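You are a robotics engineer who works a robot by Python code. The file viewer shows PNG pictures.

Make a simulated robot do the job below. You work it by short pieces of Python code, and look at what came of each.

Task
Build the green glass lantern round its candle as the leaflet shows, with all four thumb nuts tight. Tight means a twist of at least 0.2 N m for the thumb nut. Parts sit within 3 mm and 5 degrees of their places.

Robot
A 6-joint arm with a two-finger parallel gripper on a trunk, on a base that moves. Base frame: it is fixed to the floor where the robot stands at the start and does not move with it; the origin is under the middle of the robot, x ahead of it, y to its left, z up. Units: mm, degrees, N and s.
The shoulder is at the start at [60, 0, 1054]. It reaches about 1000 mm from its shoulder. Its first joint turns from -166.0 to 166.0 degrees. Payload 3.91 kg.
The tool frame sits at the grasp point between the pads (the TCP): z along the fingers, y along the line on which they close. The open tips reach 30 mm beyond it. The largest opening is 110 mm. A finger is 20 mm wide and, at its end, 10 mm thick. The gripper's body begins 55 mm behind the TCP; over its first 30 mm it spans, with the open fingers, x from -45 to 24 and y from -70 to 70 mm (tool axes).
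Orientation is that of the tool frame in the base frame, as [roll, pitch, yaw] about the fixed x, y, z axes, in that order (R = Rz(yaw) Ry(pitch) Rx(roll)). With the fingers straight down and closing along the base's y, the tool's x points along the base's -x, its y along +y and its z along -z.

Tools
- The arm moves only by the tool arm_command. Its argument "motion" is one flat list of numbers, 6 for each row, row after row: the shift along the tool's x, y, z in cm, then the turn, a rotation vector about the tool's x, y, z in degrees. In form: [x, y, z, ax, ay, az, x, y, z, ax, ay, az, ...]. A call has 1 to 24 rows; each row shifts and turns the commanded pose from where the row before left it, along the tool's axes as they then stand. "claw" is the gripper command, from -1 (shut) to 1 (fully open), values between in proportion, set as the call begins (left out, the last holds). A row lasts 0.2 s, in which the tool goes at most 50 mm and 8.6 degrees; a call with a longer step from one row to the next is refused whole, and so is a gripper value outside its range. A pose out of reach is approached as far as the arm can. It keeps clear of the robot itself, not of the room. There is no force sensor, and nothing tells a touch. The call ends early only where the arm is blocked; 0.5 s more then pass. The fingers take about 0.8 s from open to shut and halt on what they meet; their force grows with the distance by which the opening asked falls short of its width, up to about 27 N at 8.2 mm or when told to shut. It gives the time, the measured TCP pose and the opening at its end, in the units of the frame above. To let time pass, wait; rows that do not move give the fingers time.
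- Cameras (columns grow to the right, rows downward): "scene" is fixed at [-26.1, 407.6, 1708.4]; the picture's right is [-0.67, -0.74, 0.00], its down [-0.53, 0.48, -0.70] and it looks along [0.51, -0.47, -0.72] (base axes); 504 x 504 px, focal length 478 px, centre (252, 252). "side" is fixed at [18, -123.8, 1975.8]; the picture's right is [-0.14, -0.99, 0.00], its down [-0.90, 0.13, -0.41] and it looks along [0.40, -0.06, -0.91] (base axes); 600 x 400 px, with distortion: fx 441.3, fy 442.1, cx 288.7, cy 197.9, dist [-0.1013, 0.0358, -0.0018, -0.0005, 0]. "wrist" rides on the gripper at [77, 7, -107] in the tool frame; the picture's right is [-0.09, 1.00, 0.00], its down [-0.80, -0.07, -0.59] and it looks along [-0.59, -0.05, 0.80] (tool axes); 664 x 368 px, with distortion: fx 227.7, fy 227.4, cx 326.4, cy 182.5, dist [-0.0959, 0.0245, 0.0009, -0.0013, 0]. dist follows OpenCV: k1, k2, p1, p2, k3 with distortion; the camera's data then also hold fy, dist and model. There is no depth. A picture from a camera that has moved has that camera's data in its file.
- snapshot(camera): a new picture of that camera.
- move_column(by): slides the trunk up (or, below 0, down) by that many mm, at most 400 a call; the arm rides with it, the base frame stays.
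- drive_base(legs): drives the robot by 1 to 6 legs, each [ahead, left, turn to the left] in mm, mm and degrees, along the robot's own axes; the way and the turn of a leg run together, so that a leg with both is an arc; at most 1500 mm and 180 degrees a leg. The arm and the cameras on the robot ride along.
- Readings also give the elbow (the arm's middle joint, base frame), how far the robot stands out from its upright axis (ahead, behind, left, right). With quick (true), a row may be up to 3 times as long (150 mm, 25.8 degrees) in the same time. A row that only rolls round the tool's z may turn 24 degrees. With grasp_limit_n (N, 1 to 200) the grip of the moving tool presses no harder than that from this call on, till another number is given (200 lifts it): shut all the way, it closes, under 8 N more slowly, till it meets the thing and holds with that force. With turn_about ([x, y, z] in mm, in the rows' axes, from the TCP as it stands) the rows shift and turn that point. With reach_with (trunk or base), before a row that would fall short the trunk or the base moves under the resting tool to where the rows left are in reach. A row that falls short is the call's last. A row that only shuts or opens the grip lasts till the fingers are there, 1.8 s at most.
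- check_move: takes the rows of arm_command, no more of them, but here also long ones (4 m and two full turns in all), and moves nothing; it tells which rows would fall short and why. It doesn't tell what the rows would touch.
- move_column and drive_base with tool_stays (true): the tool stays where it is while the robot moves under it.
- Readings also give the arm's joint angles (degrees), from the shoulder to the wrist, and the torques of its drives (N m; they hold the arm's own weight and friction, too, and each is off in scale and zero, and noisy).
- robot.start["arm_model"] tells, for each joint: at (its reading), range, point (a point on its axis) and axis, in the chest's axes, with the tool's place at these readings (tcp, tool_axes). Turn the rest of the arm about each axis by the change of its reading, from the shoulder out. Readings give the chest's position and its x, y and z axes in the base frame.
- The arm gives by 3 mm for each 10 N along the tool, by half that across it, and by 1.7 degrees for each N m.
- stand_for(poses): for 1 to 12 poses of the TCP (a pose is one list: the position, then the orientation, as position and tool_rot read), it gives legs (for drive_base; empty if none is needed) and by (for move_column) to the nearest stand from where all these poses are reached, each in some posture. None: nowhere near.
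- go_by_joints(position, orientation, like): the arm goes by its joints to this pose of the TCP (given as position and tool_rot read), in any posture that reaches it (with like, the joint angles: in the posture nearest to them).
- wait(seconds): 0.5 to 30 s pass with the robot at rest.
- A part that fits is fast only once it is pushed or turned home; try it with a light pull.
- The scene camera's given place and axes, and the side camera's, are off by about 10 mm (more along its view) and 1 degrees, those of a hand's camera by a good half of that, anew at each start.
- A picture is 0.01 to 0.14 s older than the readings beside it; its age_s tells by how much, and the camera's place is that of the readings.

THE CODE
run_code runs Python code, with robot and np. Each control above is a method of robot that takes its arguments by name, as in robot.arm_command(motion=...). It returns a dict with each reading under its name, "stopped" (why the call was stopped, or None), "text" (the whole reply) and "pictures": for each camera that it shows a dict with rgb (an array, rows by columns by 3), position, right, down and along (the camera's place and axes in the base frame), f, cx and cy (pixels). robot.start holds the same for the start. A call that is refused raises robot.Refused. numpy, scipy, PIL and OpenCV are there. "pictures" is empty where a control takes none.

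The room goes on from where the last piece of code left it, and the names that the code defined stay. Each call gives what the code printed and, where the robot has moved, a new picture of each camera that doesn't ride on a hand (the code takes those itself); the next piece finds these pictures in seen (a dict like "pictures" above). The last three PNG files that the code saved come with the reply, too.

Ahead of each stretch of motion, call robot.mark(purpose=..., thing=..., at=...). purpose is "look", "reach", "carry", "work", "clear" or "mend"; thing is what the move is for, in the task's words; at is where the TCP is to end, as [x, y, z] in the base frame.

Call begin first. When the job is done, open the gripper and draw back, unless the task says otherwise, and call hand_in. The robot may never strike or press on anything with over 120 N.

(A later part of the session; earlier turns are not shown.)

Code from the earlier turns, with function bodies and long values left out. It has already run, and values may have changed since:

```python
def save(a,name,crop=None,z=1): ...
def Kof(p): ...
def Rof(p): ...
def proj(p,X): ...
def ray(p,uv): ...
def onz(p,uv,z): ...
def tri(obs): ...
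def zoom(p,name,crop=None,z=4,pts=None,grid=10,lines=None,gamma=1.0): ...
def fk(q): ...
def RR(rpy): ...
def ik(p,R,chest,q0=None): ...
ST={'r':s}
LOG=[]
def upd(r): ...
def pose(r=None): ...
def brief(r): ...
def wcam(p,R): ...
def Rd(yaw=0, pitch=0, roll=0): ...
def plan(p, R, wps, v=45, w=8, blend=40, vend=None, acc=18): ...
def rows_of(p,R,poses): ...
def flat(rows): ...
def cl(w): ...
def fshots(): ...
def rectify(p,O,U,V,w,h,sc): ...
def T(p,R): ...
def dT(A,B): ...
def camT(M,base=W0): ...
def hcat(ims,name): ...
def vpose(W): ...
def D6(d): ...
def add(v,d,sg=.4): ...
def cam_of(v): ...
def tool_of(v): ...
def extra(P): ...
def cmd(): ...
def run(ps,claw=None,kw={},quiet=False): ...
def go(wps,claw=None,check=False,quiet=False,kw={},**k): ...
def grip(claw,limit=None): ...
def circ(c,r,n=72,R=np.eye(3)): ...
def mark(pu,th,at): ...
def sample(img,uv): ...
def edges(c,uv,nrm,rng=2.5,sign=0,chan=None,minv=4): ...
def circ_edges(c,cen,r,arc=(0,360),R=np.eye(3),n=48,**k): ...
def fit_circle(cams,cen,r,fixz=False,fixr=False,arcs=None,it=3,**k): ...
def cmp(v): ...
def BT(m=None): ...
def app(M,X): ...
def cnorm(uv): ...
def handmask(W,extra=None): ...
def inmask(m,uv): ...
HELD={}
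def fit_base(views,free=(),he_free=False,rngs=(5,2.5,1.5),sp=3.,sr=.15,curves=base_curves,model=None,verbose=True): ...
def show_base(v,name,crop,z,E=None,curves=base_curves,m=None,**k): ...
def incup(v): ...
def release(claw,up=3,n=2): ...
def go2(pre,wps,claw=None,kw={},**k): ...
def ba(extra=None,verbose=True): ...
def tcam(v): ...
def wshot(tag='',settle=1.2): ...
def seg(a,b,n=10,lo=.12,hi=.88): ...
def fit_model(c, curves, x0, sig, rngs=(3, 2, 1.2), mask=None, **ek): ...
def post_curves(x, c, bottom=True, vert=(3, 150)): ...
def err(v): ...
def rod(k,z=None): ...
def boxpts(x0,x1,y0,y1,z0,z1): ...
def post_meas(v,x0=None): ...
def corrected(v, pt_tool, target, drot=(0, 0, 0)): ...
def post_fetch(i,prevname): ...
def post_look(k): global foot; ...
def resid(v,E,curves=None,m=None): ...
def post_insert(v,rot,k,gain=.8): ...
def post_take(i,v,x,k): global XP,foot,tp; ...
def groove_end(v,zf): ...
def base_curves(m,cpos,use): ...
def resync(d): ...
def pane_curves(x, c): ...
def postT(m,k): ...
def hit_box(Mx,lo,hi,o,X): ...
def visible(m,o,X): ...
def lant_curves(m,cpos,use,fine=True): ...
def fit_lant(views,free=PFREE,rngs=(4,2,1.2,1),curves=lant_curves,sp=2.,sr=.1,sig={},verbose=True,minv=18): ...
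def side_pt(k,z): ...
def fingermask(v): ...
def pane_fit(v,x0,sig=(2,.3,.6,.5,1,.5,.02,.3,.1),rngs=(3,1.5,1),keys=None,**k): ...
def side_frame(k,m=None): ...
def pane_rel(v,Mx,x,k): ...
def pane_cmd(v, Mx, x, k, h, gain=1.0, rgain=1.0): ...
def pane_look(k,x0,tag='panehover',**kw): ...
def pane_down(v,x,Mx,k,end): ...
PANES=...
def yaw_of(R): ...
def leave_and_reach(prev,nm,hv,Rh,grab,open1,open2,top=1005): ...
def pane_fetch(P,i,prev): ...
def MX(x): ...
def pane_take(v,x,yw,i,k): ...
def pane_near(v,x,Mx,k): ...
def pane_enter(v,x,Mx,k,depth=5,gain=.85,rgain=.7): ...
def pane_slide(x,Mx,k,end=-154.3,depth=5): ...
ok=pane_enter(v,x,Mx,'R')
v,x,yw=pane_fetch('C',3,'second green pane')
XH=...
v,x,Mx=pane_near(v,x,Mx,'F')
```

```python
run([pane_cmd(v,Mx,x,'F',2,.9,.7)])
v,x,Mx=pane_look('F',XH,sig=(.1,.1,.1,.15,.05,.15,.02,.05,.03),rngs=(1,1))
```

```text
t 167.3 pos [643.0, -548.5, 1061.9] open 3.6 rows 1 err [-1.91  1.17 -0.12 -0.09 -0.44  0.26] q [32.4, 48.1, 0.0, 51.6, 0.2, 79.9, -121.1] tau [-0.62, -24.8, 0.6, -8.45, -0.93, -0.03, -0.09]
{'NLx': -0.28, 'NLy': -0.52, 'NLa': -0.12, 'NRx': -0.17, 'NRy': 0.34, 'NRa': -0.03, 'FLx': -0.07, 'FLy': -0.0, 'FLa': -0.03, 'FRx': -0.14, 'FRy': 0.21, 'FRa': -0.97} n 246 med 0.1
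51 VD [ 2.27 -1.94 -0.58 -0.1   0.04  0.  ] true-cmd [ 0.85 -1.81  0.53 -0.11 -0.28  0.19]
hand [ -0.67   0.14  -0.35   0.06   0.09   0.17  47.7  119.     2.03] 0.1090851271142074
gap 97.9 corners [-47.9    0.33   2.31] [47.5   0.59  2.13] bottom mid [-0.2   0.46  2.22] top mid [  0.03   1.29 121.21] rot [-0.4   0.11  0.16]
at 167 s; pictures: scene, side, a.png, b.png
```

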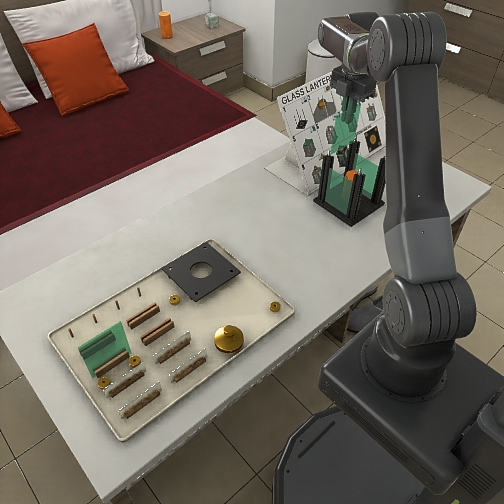

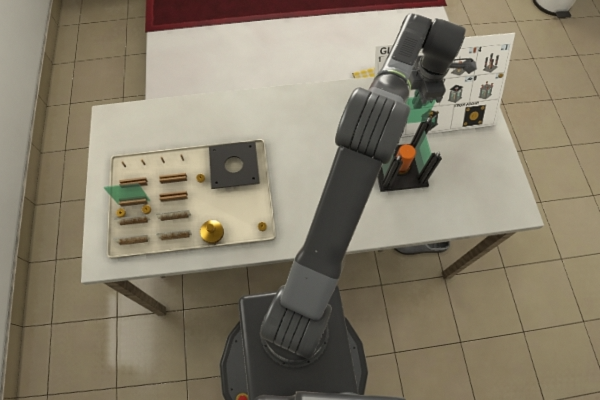

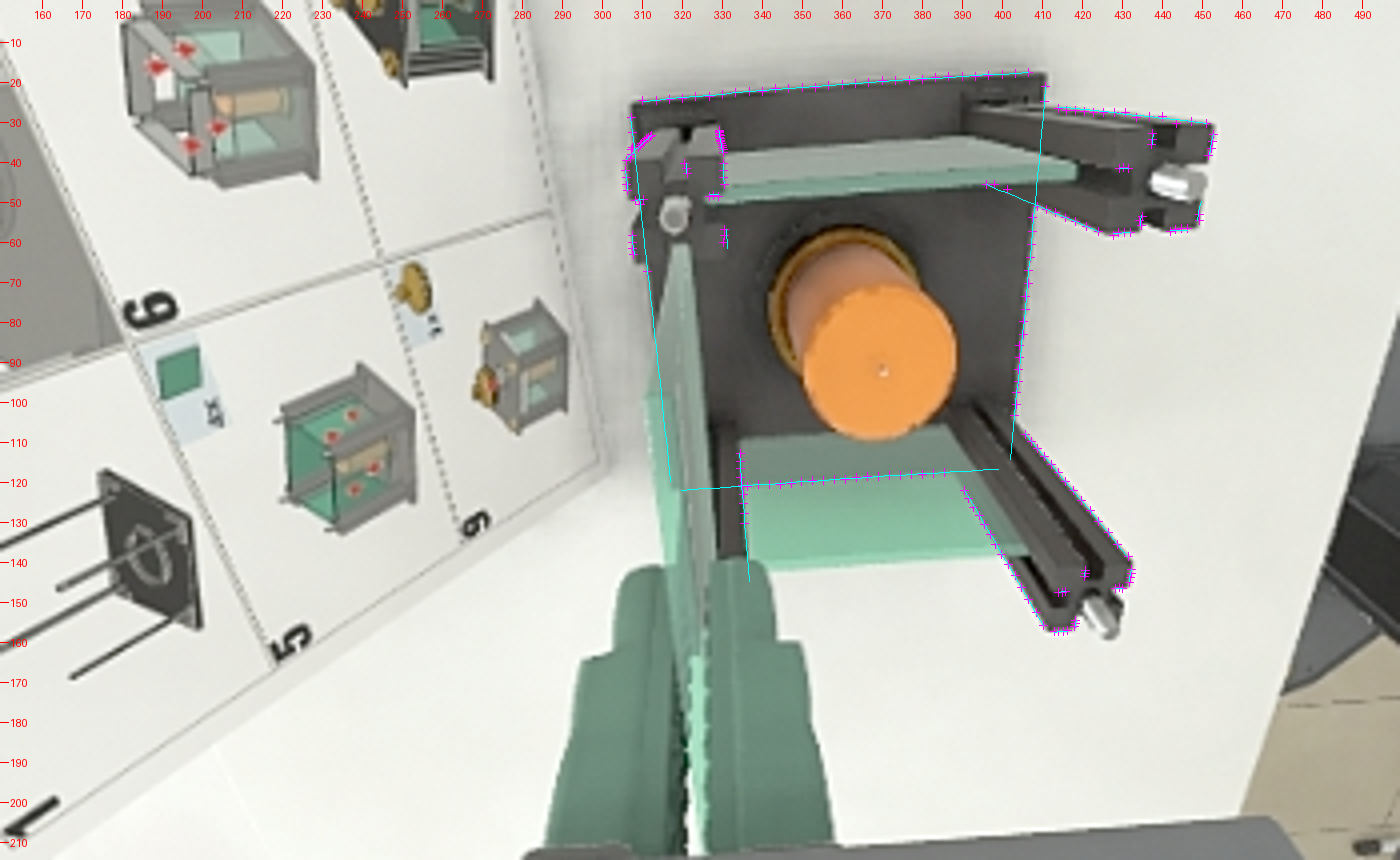

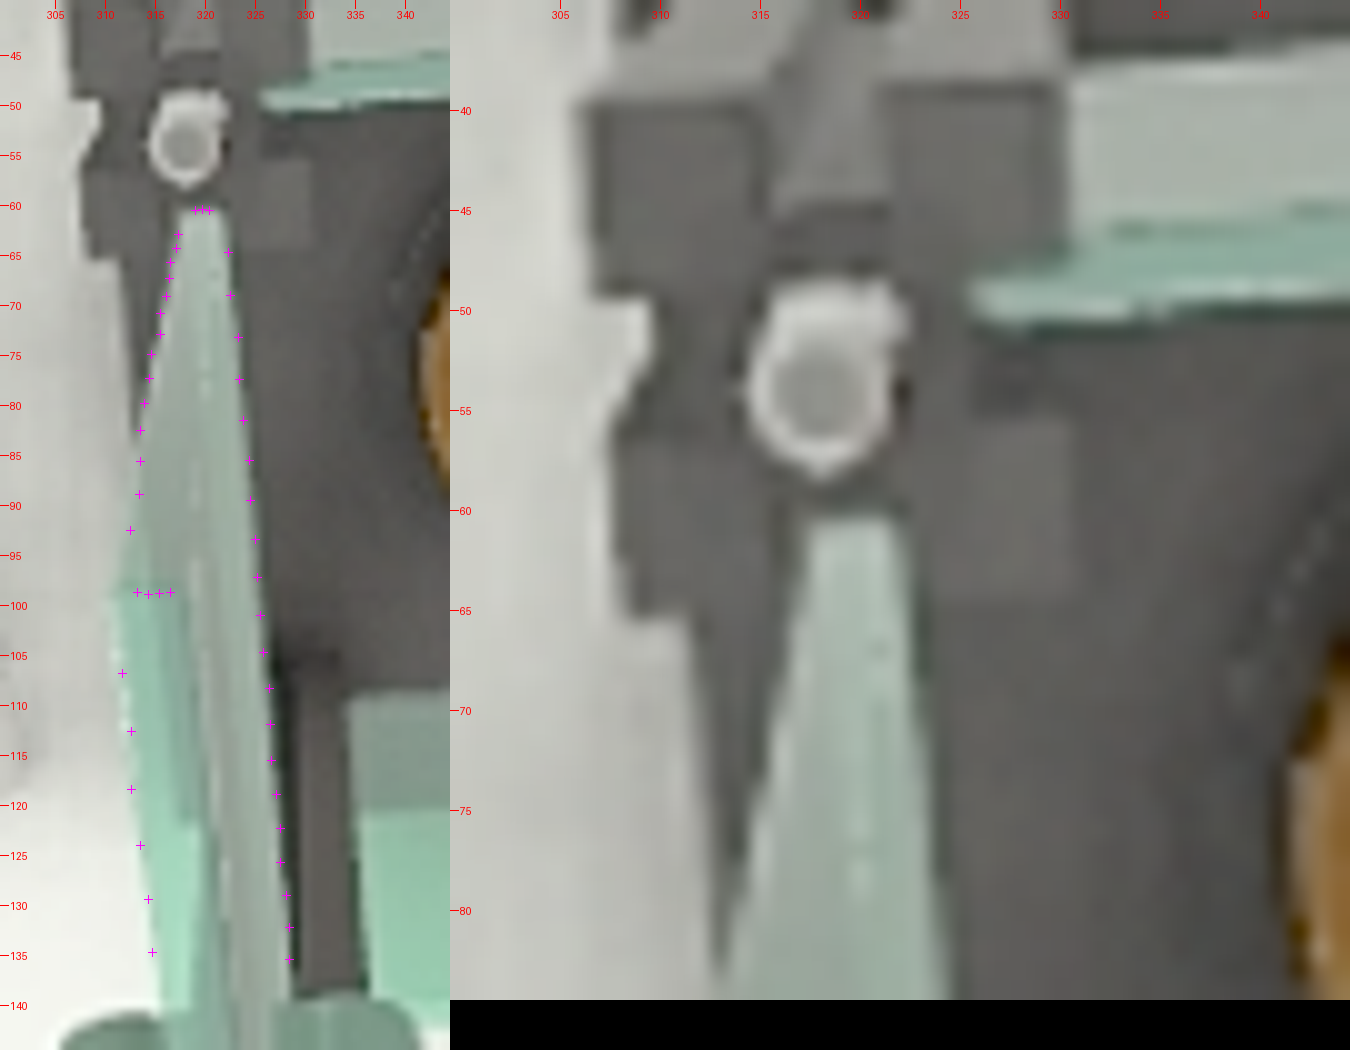

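```python
def pane_slide(x,Mx,k,end=-154.0,depth=5,v0=None):
    p,R=cmd();wps=[(p+[0,0,end+depth],None)]
    if v0 is not None:
        q,Q=pane_cmd(v0,Mx,x,k,-40,.7,.6);wps=[(q,Q,20),(np.r_[q[:2],p[2]+end+depth],None)]
    r=go(wps,v=22,vend=(5,10))
    v=wshot('panedown');HELD[v]=HELD[v-1];m,E=fit_lant([v]);pane_rel(v,Mx,x,k)
    zoom(LOG[v],'a.png',(100,0,560,215),3.2,gamma=.7);return v
ok=pane_enter(v,x,Mx,'F',gain=.6,rgain=0)
if ok: v=pane_slide(x,Mx,'F',v0=v)
else: v,x,Mx=pane_look('F',XH)
```

```text
t 168.3 pos [643.1, -549.2, 1054.4] open 3.6 rows 3 err [-2.09  0.35 -0.4  -0.09 -0.44  0.26] q [32.4, 48.4, 0.0, 52.1, 0.2, 79.0, -121.1] tau [-0.81, -25.6, 0.75, -7.93, -1.0, -0.02, -0.06]
dtau [-0.19 -0.8   0.15  0.52 -0.07  0.01  0.03]
t 170.5 pos [645.0, -549.0, 907.3] open 3.6 rows 10 err [-0.73  0.69  1.5   0.14 -0.19 -0.35] q [32.3, 58.3, 0.0, 58.9, 0.2, 62.9, -120.6] tau [-1.04, -26.41, 0.47, -5.96, -0.84, -0.09, -0.05]
{'NLx': 0.01, 'NLy': -0.93, 'NLa': 0.24, 'NRx': -0.39, 'NRy': 0.46, 'NRa': 0.82, 'FLx': 0.0, 'FLy': 0.0, 'FLa': -0.0, 'FRx': 1.18, 'FRy': 0.22, 'FRa': -0.11} n 144 med 0.108
52 VD [ 2.06 -2.28 -0.41  0.07 -0.06 -0.01] true-cmd [ 1.96 -1.84  0.92  0.17 -0.24 -0.26]
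gap 97.9 corners [ -47.17   -0.56 -153.81] [  48.23   -1.2  -153.41] bottom mid [   0.53   -0.88 -153.61] top mid [  0.03  -0.64 -34.61] rot [-0.11 -0.24 -0.38]
at 171 s; pictures: scene, side, a.png
```

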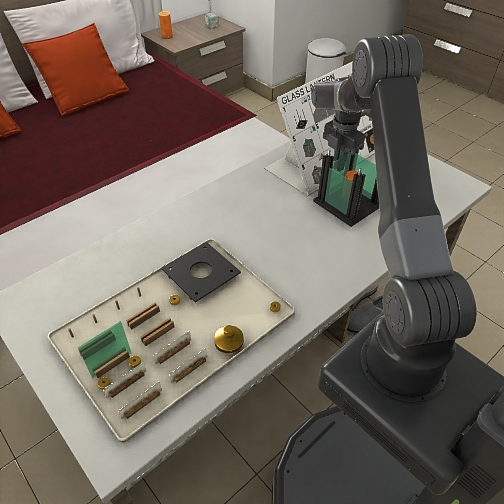

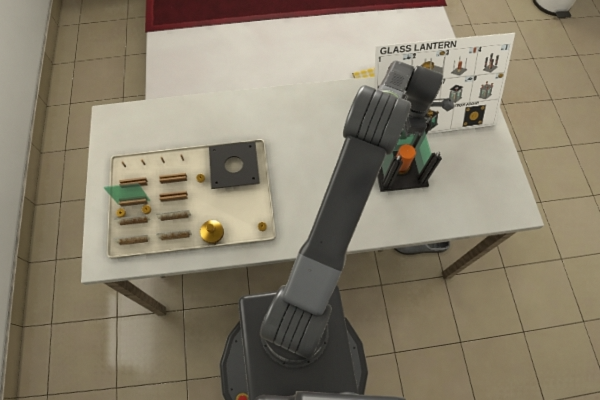

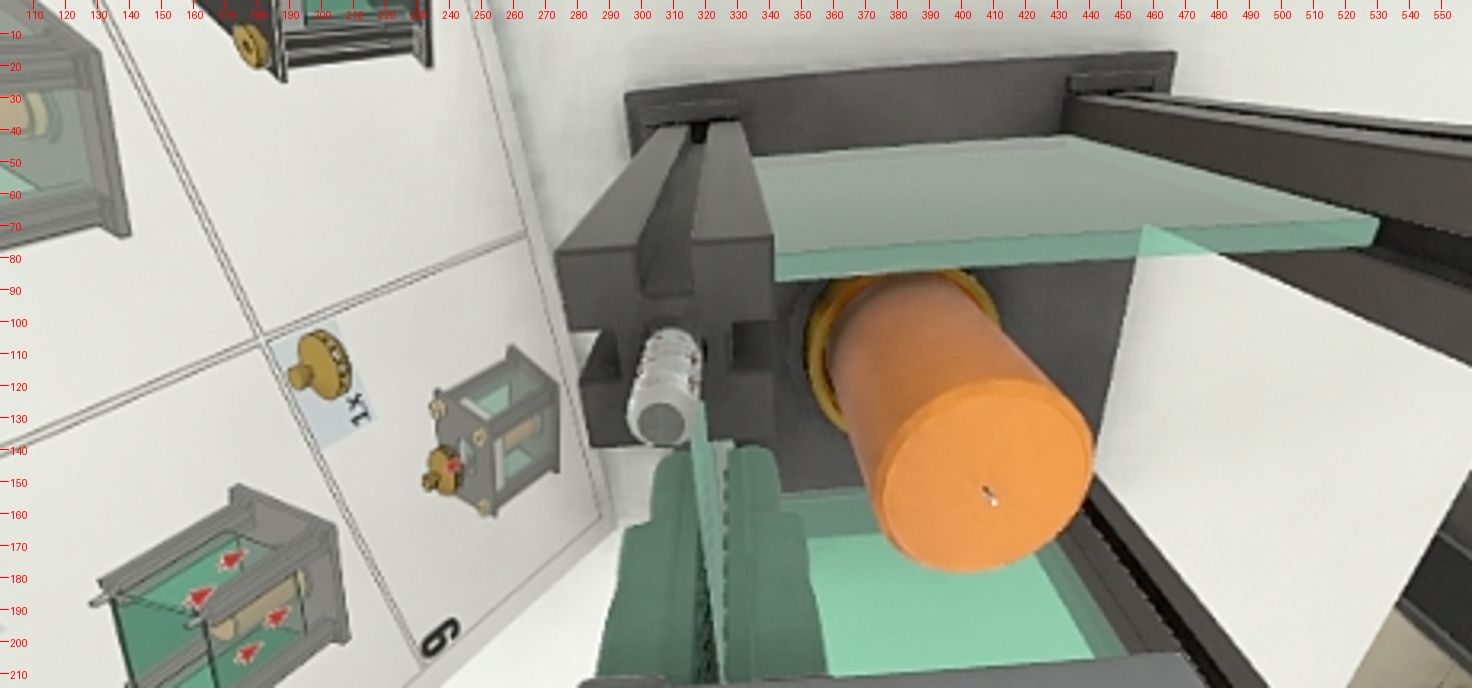

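```python
v,x,yw=pane_fetch('D',4,'third green pane')
if np.linalg.norm(x[:2]-PANES['D'][0][:2])<4:
    v,x,Mx=pane_take(v,x,yw,4,'N');XH=x.copy()
```

```text
t 172.4 pos [643.5, -549.8, 1006.8] open 15.6 rows 7 err [-2.23 -0.11  1.8   0.14 -0.19 -0.35] q [32.4, 51.2, 0.0, 55.0, 0.2, 73.8, -120.7] tau [-0.55, -24.95, 0.46, -7.58, -0.87, -0.04, -0.12]
t 177.5 pos [583.5, 259.3, 957.9] open 23.7 rows 21 err [-2.38  0.99 -0.1  -0.1  -0.1  -0.09] q [-49.2, 50.3, 0.0, 66.0, -0.2, 63.6, -40.4] tau [-0.73, -24.36, 0.44, -6.29, -0.74, -0.12, -0.12]
fourth green pane [585.02 259.39 900.7   -0.01  -0.07  -0.86  47.7  119.     2.  ] 0.09793179273133898 tool [584.68 258.9  957.47]
t 179.9 pos [583.9, 258.5, 900.1] open 3.9 rows 1 err [-2.33 -0.3  -0.2  -0.2   0.    0.1 ] q [-49.1, 55.0, 0.0, 67.5, -0.1, 57.4, -39.8] tau [-0.85, -24.92, 0.46, -6.5, -0.99, -0.37, -0.04]
in hand [ -2.05   0.14  -0.49  -0.35  -0.11  -0.08  47.7  119.     2.02] 0.19027409227116399
t 185.6 pos [536.2, -548.9, 1085.1] open 3.5 rows 23 err [-1.26  1.47  0.91 -0.21 -0.19 -0.05] q [38.3, 36.8, 0.0, 67.6, -0.1, 75.3, -126.7] tau [-1.08, -21.38, 0.53, -7.98, -0.96, -0.01, -0.04]
{'NLx': -0.33, 'NLy': -0.01, 'NLa': -0.13, 'NRx': -0.24, 'NRy': 0.18, 'NRa': -0.24, 'FLx': 0.18, 'FLy': 0.02, 'FLa': 0.07, 'FRx': -0.1, 'FRy': 0.45, 'FRa': -0.16} n 266 med 0.1
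55 VD [ 3.24 -1.68 -0.45  0.05  0.02 -0.06] true-cmd [ 1.13 -2.43  0.75 -0.25 -0.24  0.07]
hand [ -2.03   0.04  -0.5   -0.07  -0.14  -0.02  47.7  119.     1.97] 0.09692168459492169
gap 98.0 corners [-51.09  -2.32  24.84] [44.31 -2.31 24.67] bottom mid [-3.39 -2.32 24.76] top mid [ -3.18  -1.96 143.76] rot [-0.17  0.1   0.  ]
at 186 s; pictures: scene, side, a.png, b.png
```

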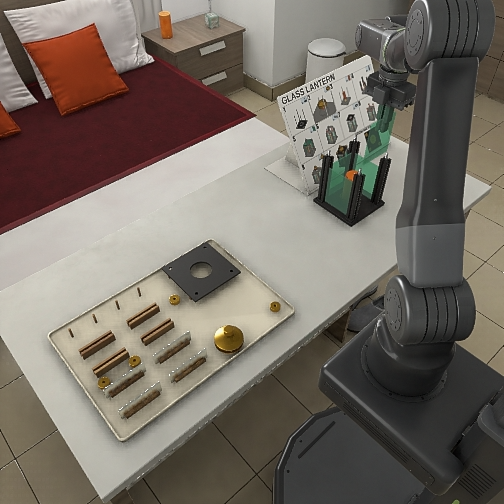

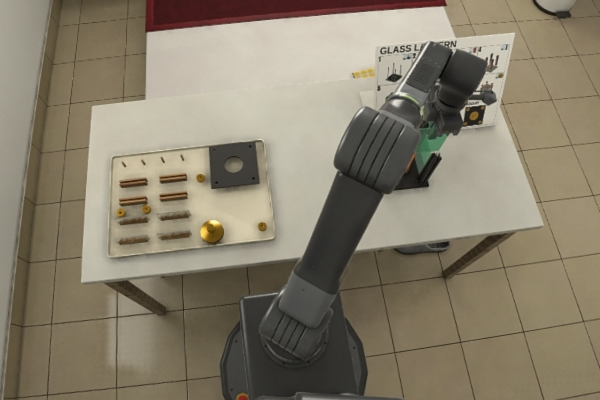

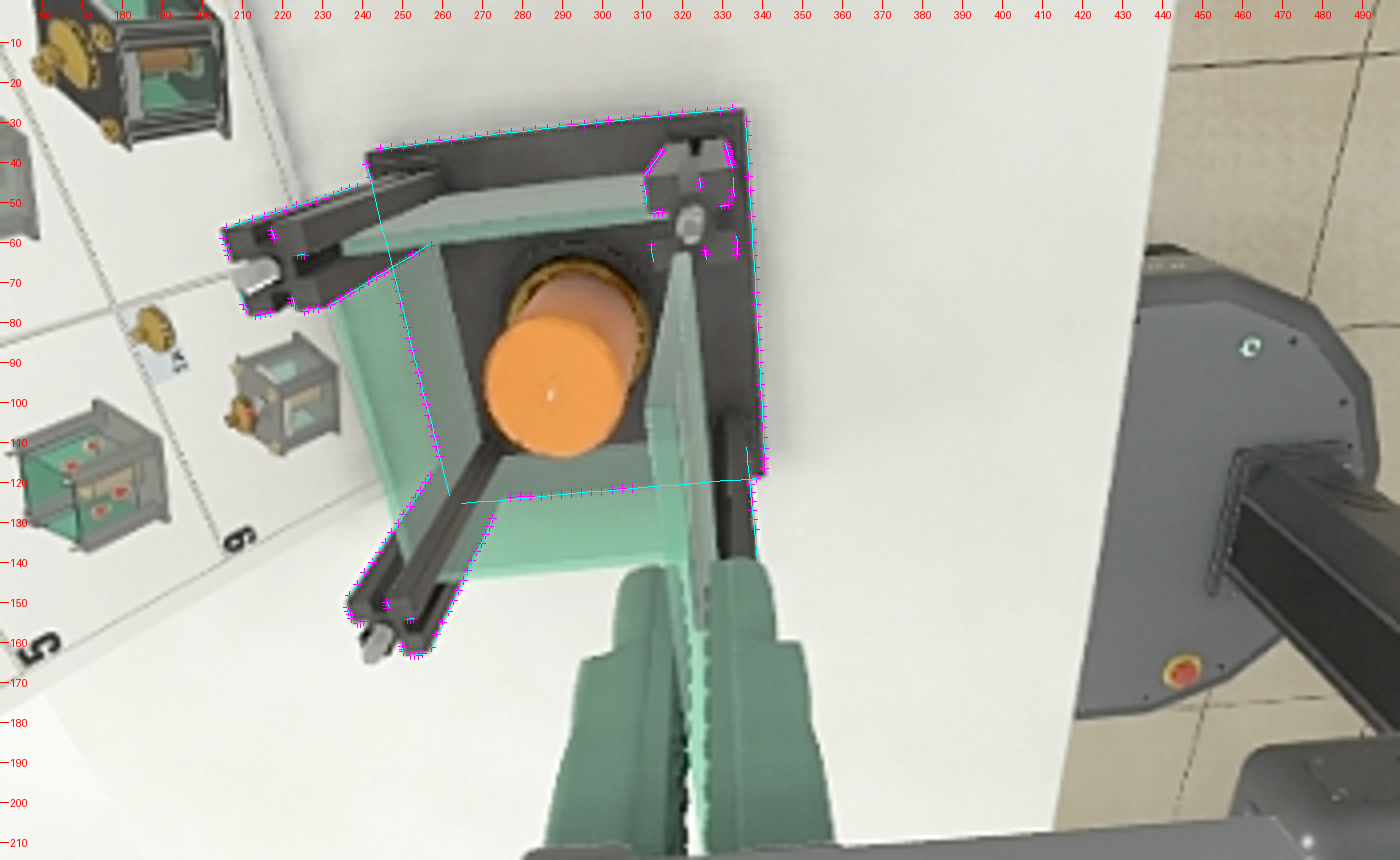

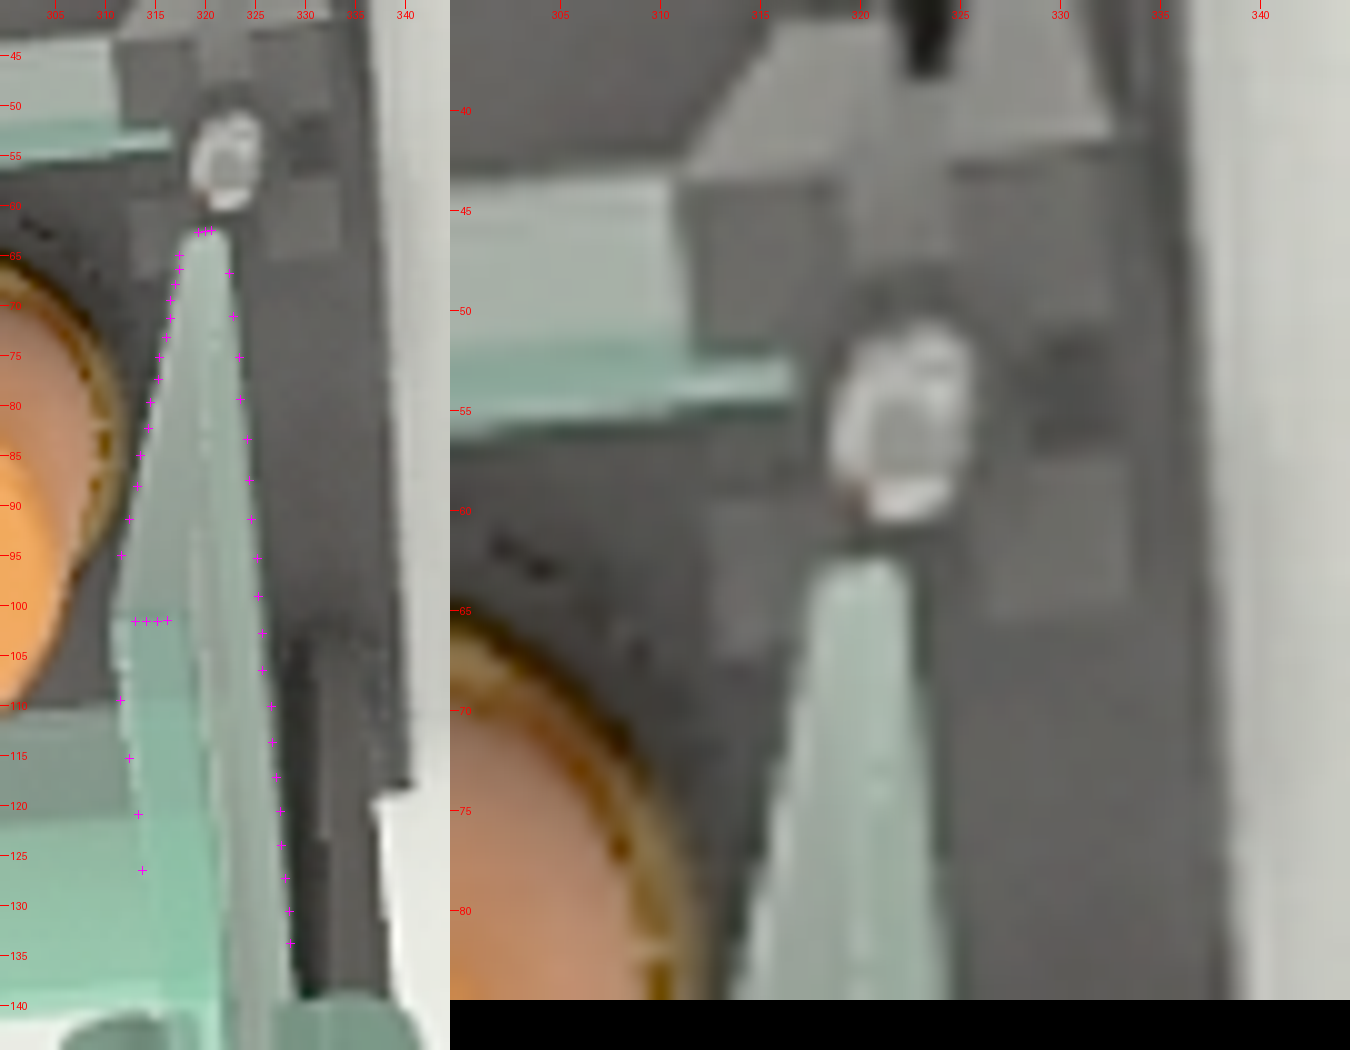

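```python
def pane_near(v,x,Mx,k):
    p,R=pane_cmd(v,Mx,x,k,3.2,rgain=.5)
    go([(p+[0,0,17],R,4),(p,None)],v=9)
    return pane_look(k,XH,sig=(.1,.1,.1,.15,.05,.15,.02,.05,.03),rngs=(1,1))
v,x,Mx=pane_near(v,x,Mx,'N')
```

```text
t 186.7 pos [532.8, -544.2, 1064.3] open 3.5 rows 3 err [-2.62  2.82  1.66  0.05  0.11  0.05] q [38.1, 37.4, 0.0, 70.0, 0.0, 72.7, -126.4] tau [-0.9, -21.47, 0.31, -7.46, -0.98, -0.09, -0.09]
{'NLx': -0.17, 'NLy': -0.0, 'NLa': -0.07, 'NRx': -0.36, 'NRy': 0.24, 'NRa': 0.02, 'FLx': 0.16, 'FLy': 0.23, 'FLa': 0.25, 'FRx': -0.13, 'FRy': 0.53, 'FRa': -0.35} n 266 med 0.1
56 VD [ 2.69 -2.68  0.27 -0.04 -0.08 -0.03] true-cmd [ 1.19 -0.44  1.67  0.1   0.14  0.08]
hand [ -2.04   0.03  -0.5   -0.05  -0.14   0.03  47.7  119.     1.97] 0.11219023210581108
gap 97.9 corners [-45.05   0.62   3.9 ] [50.35  0.89  4.37] bottom mid [2.65 0.75 4.14] top mid [  2.06   0.18 123.13] rot [ 0.28 -0.28  0.16]
at 187 s; pictures: scene, side, a.png, b.png
```

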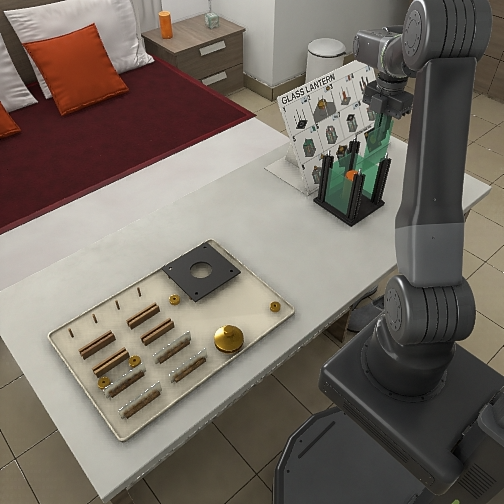

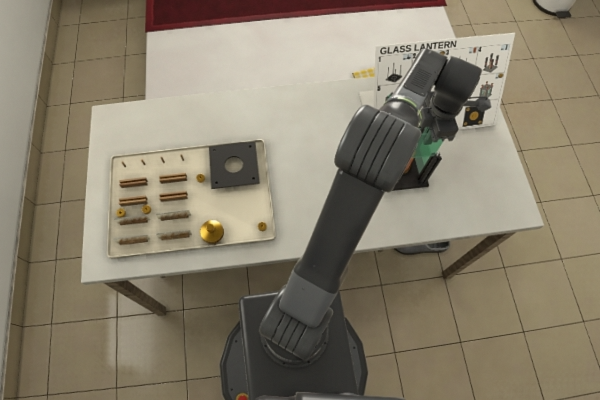

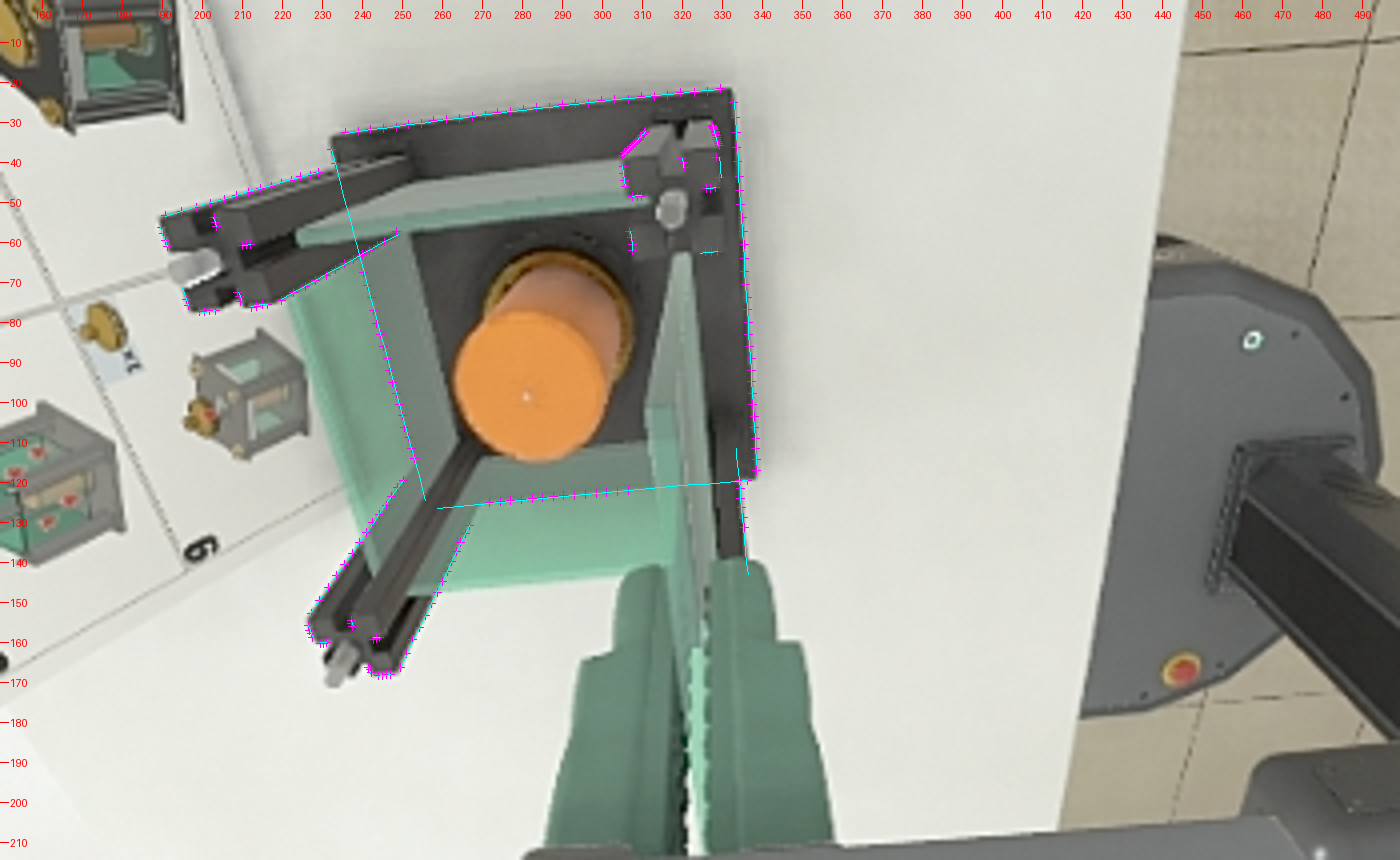

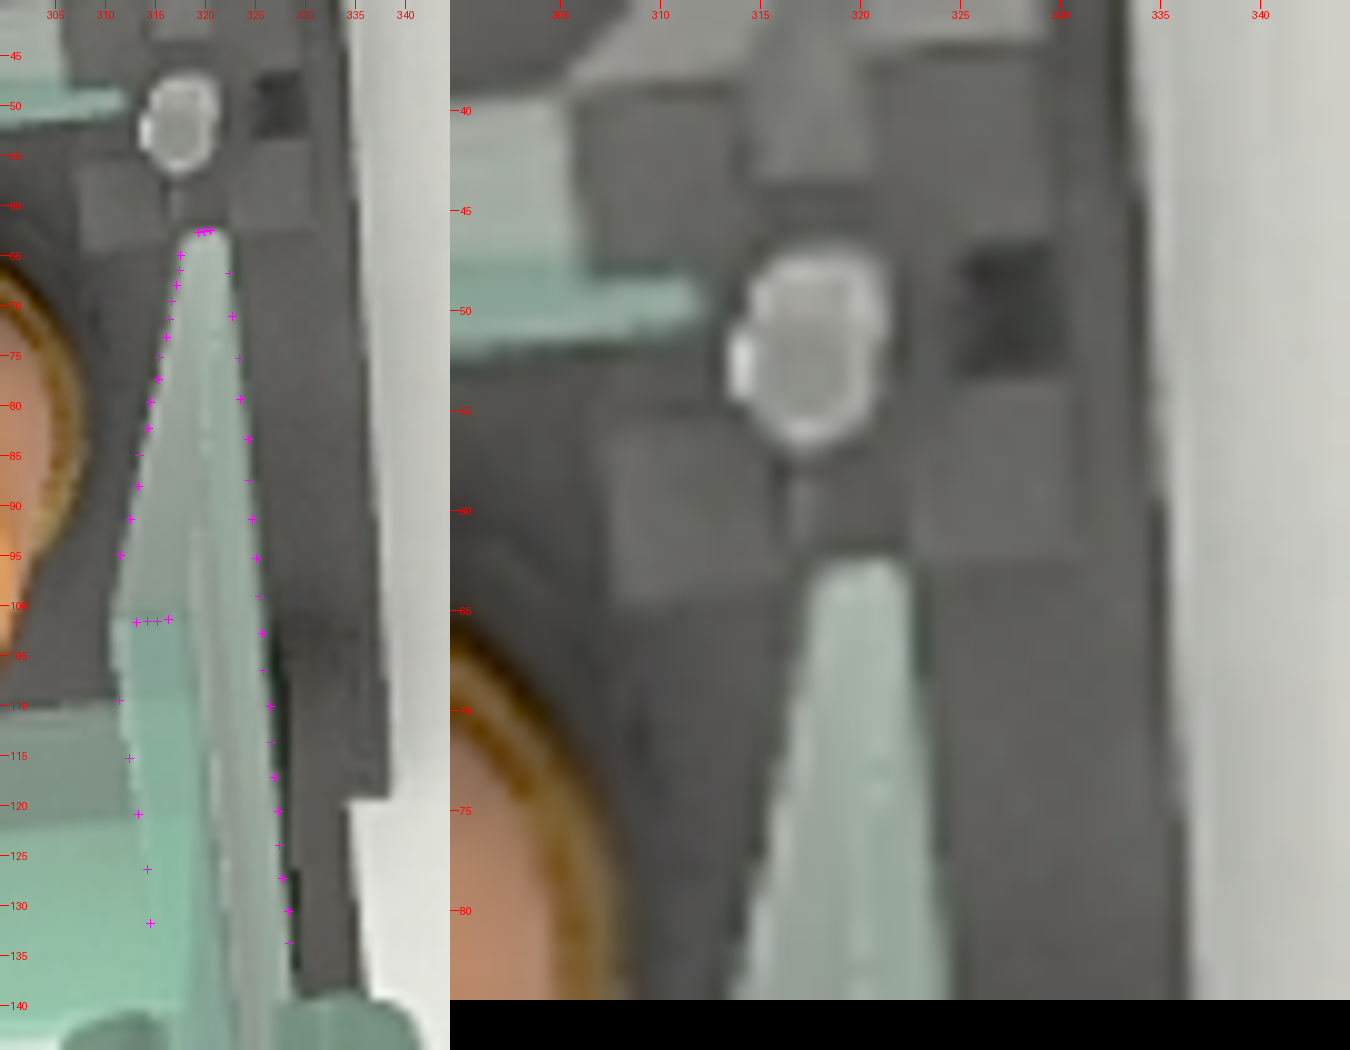

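```python
run([pane_cmd(v,Mx,x,'N',2.2,.8,0)])
v,x,Mx=pane_look('N',XH,sig=(.1,.1,.1,.15,.05,.15,.02,.05,.03),rngs=(1,1))
```

```text
t 187.3 pos [534.4, -548.1, 1062.2] open 3.5 rows 1 err [-1.55  1.06  1.5   0.15  0.11  0.05] q [38.3, 37.9, 0.0, 69.6, 0.0, 72.6, -126.6] tau [-1.06, -21.51, 0.48, -7.58, -1.02, -0.12, -0.04]
{'NLx': -0.12, 'NLy': -0.0, 'NLa': -0.05, 'NRx': -0.35, 'NRy': 0.16, 'NRa': -0.06, 'FLx': 0.04, 'FLy': -0.17, 'FLa': 0.16, 'FRx': -0.12, 'FRy': 0.37, 'FRa': -0.36} n 258 med 0.102
57 VD [ 2.44 -1.43 -0.41  0.02  0.04  0.01] true-cmd [ 0.87 -1.51  1.44  0.13  0.08  0.08]
hand [ -2.03   0.04  -0.5   -0.05  -0.14   0.02  47.7  119.     1.97] 0.10185959848505617
gap 98.0 corners [-48.15   0.21   1.7 ] [47.24  0.52  2.23] bottom mid [-0.46  0.36  1.96] top mid [ -1.11  -0.1  120.96] rot [ 0.22 -0.32  0.19]
at 187 s; pictures: scene, side, a.png, b.png
```

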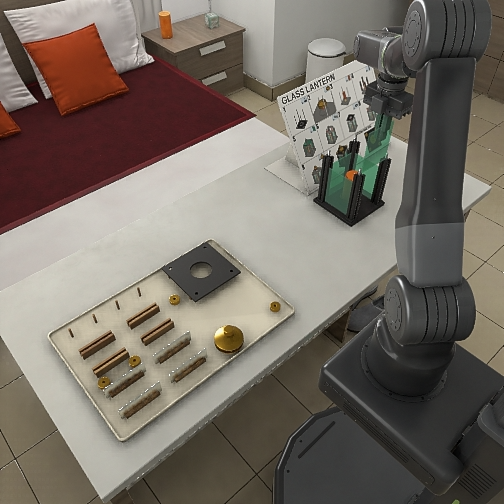

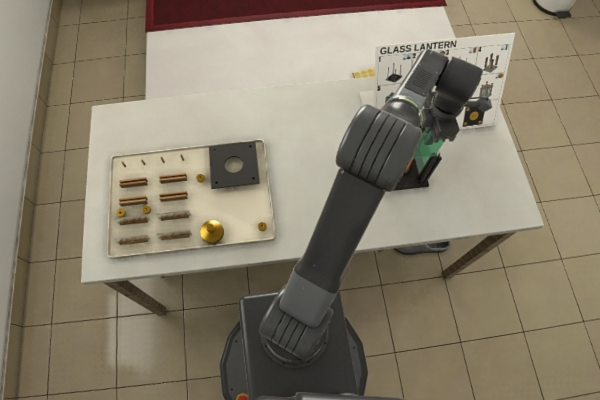

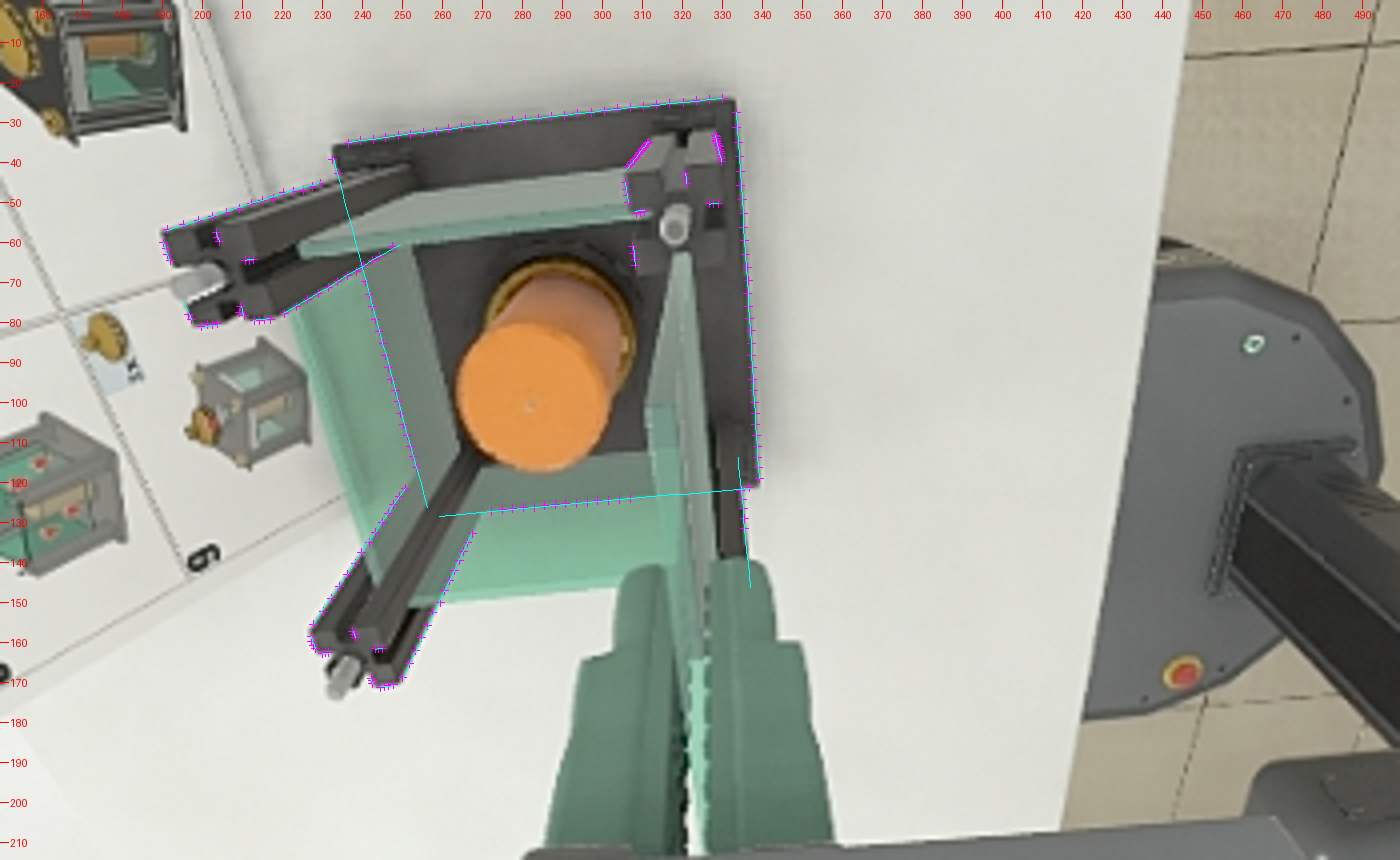

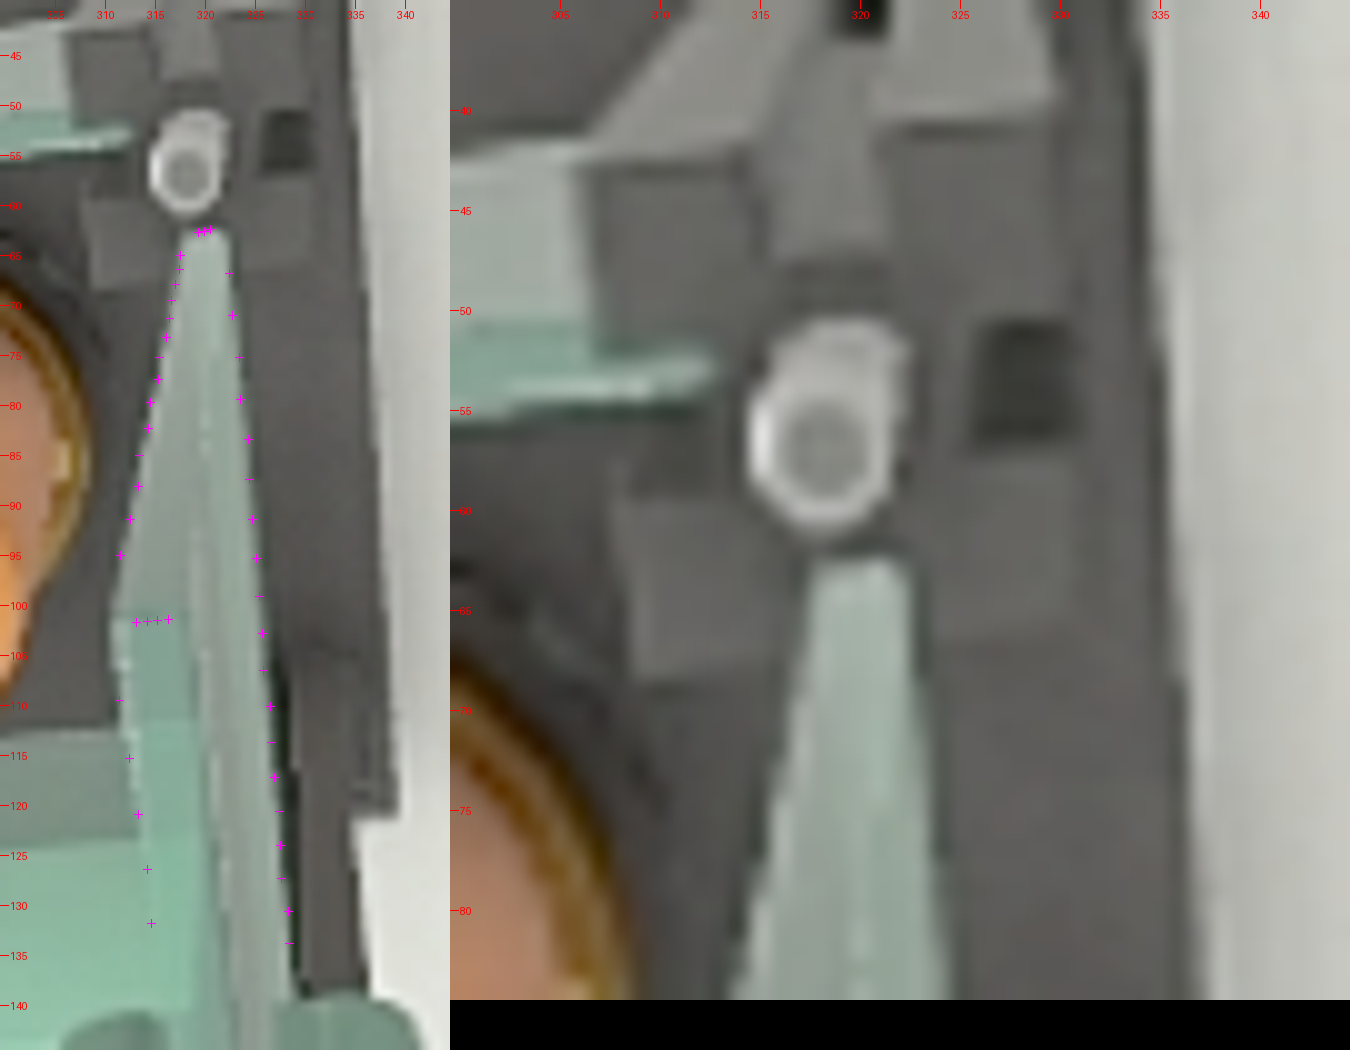

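```python
def pane_enter(v,x,Mx,k,depth=5,gain=.85,rgain=0):
    t0=np.array(ST['r']['joint torques'])
    p,R=pane_cmd(v,Mx,x,k,0,gain,rgain)
    r=run([(p,R),(p+[0,0,-depth],R)])
    dt=np.array(r['joint torques'])-t0;print('dtau',dt)
    return dt[1]<1.8 and abs(dt[3])<1.5
ok=pane_enter(v,x,Mx,'N',gain=.5)
if ok: v=pane_slide(x,Mx,'N',v0=v)
else: v,x,Mx=pane_look('N',XH)
```

```text
t 188.0 pos [536.1, -548.7, 1055.2] open 3.5 rows 2 err [-0.04  0.24  1.46  0.05  0.11  0.05] q [38.3, 38.4, 0.0, 70.0, 0.0, 71.8, -126.7] tau [-0.71, -21.74, 0.44, -7.78, -0.98, -0.08, -0.07]
dtau [ 0.35 -0.23 -0.04 -0.2   0.04  0.04 -0.03]
t 190.3 pos [534.6, -548.2, 906.8] open 3.5 rows 10 err [-1.35  0.25  2.06 -0.06 -0.05  0.26] q [38.3, 49.7, 0.0, 77.5, -0.1, 52.5, -126.6] tau [-0.93, -21.91, 0.34, -5.26, -0.87, -0.24, -0.05]
{'NLx': 0.0, 'NLy': 0.0, 'NLa': 0.0, 'NRx': 0.02, 'NRy': -0.53, 'NRa': -0.02, 'FLx': 0.02, 'FLy': -0.01, 'FLa': -0.0, 'FRx': -0.38, 'FRy': 0.46, 'FRa': -1.11} n 171 med 0.091
58 VD [ 2.81 -1.77  0.35 -0.05  0.02 -0.03] true-cmd [ 1.38 -2.57  2.34 -0.03 -0.04  0.2 ]
gap 98.0 corners [ -49.21   -0.84 -153.09] [  46.19   -0.53 -153.14] bottom mid [  -1.51   -0.69 -153.11] top mid [ -1.44  -0.61 -34.11] rot [-0.03  0.03  0.19]
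at 190 s; pictures: scene, side, a.png
```

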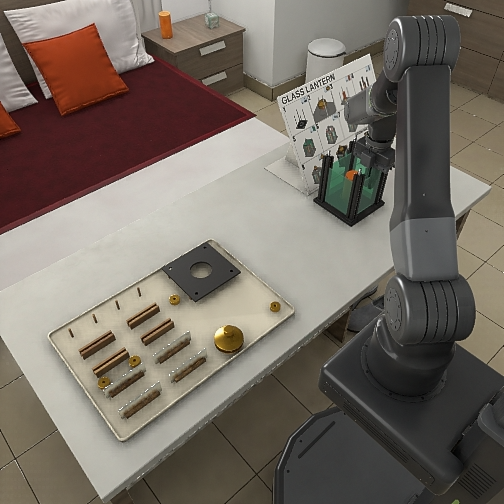

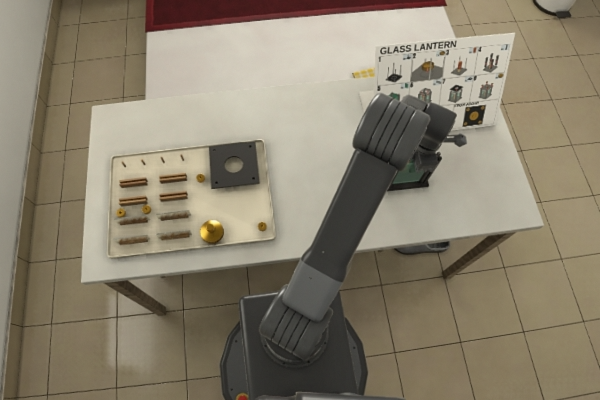

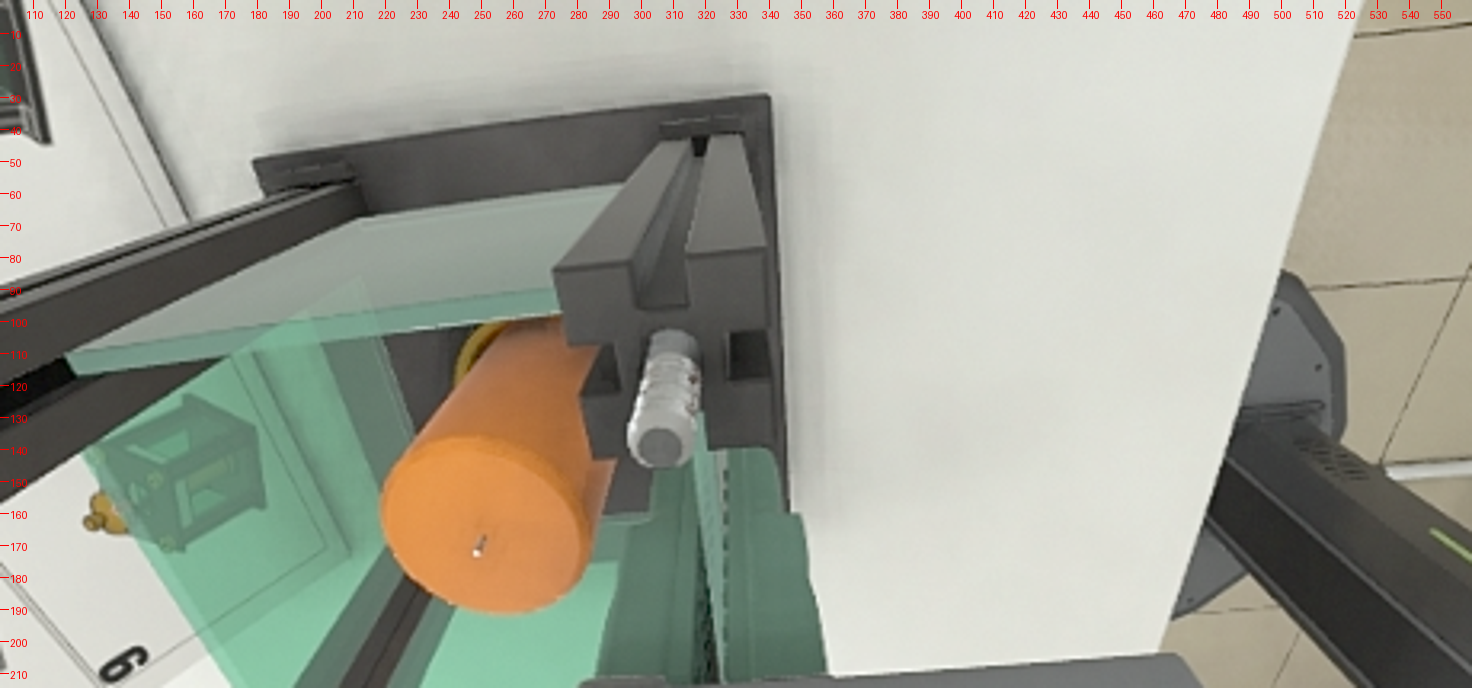

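```python
SO={'s3r':[(2,(393.5,93.8)),(36,(438.5,46.5)),(10,(438,99.3)),(4,(362.3,180.5))],'s3l':[(2,(456.2,108.2)),(36,(425.5,133)),(10,(535,92.5))],
's1r':[(2,(409,44.7)),(36,(495.5,43)),(4,(431.5,133))],'s1l':[(2,(478.5,63.5)),(36,(472,130))],
's4r':[(2,(471,112.3)),(36,(421,150))],'s4l':[(2,(525,125)),(36,(412.5,204))],'s2r':[(2,(494.5,68.5)),(36,(466,146))],'s2l':[(2,(553,85)),(36,(450.5,201))],
'rack3':[(10,(436.5,86.5)),(4,(369.5,165.5)),(2,(394.5,86))]}
SP3={}
for k,o in SO.items():
    X,r=tri([(cam_of(v),uv) for v,uv in o]);SP3[k]=X;print(k,X,r)
zoom(LOG[36],'a.png',(395,30,510,210),7,grid=10)
zoom(LOG[4],'b.png',(345,105,500,215),9,grid=10)
```

```text
s3r [523.21  92.78 815.78] [array([-0.3, -0.2]), array([-0.2, -0.3]), array([0.8, 0.2]), array([ 0.2, -0.2])]
s3l [524.79 188.08 815.49] [array([ 0.2, -0. ]), array([-0. , -0.2]), array([-0.1,  0.1])]
s1r [463.    93.87 814.5 ] [array([ 0.6, -0.4]), array([ 0.3, -0.2]), array([-1.3,  0.2])]
s1l [464.8  190.16 813.98] [array([0.3, 0. ]), array([-0.1, -0.2])]
s4r [526.41 213.54 813.4 ] [array([-0.2, -0. ]), array([0.1, 0.2])]
s4l [526.77 309.28 813.26] [array([-0.5, -0.2]), array([0.1, 0.5])]
s2r [465.78 214.5  812.59] [array([-0.6, -0.1]), array([0.1, 0.5])]
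s2l [466.77 310.19 813.16] [array([-0.3, -0.1]), array([0. , 0.2])]
rack3 [516.9   98.13 795.16] [array([0.1, 0.1]), array([-0.5,  0.2]), array([ 0.2, -0.4])]
at 190 s; pictures: a.png, b.png
```

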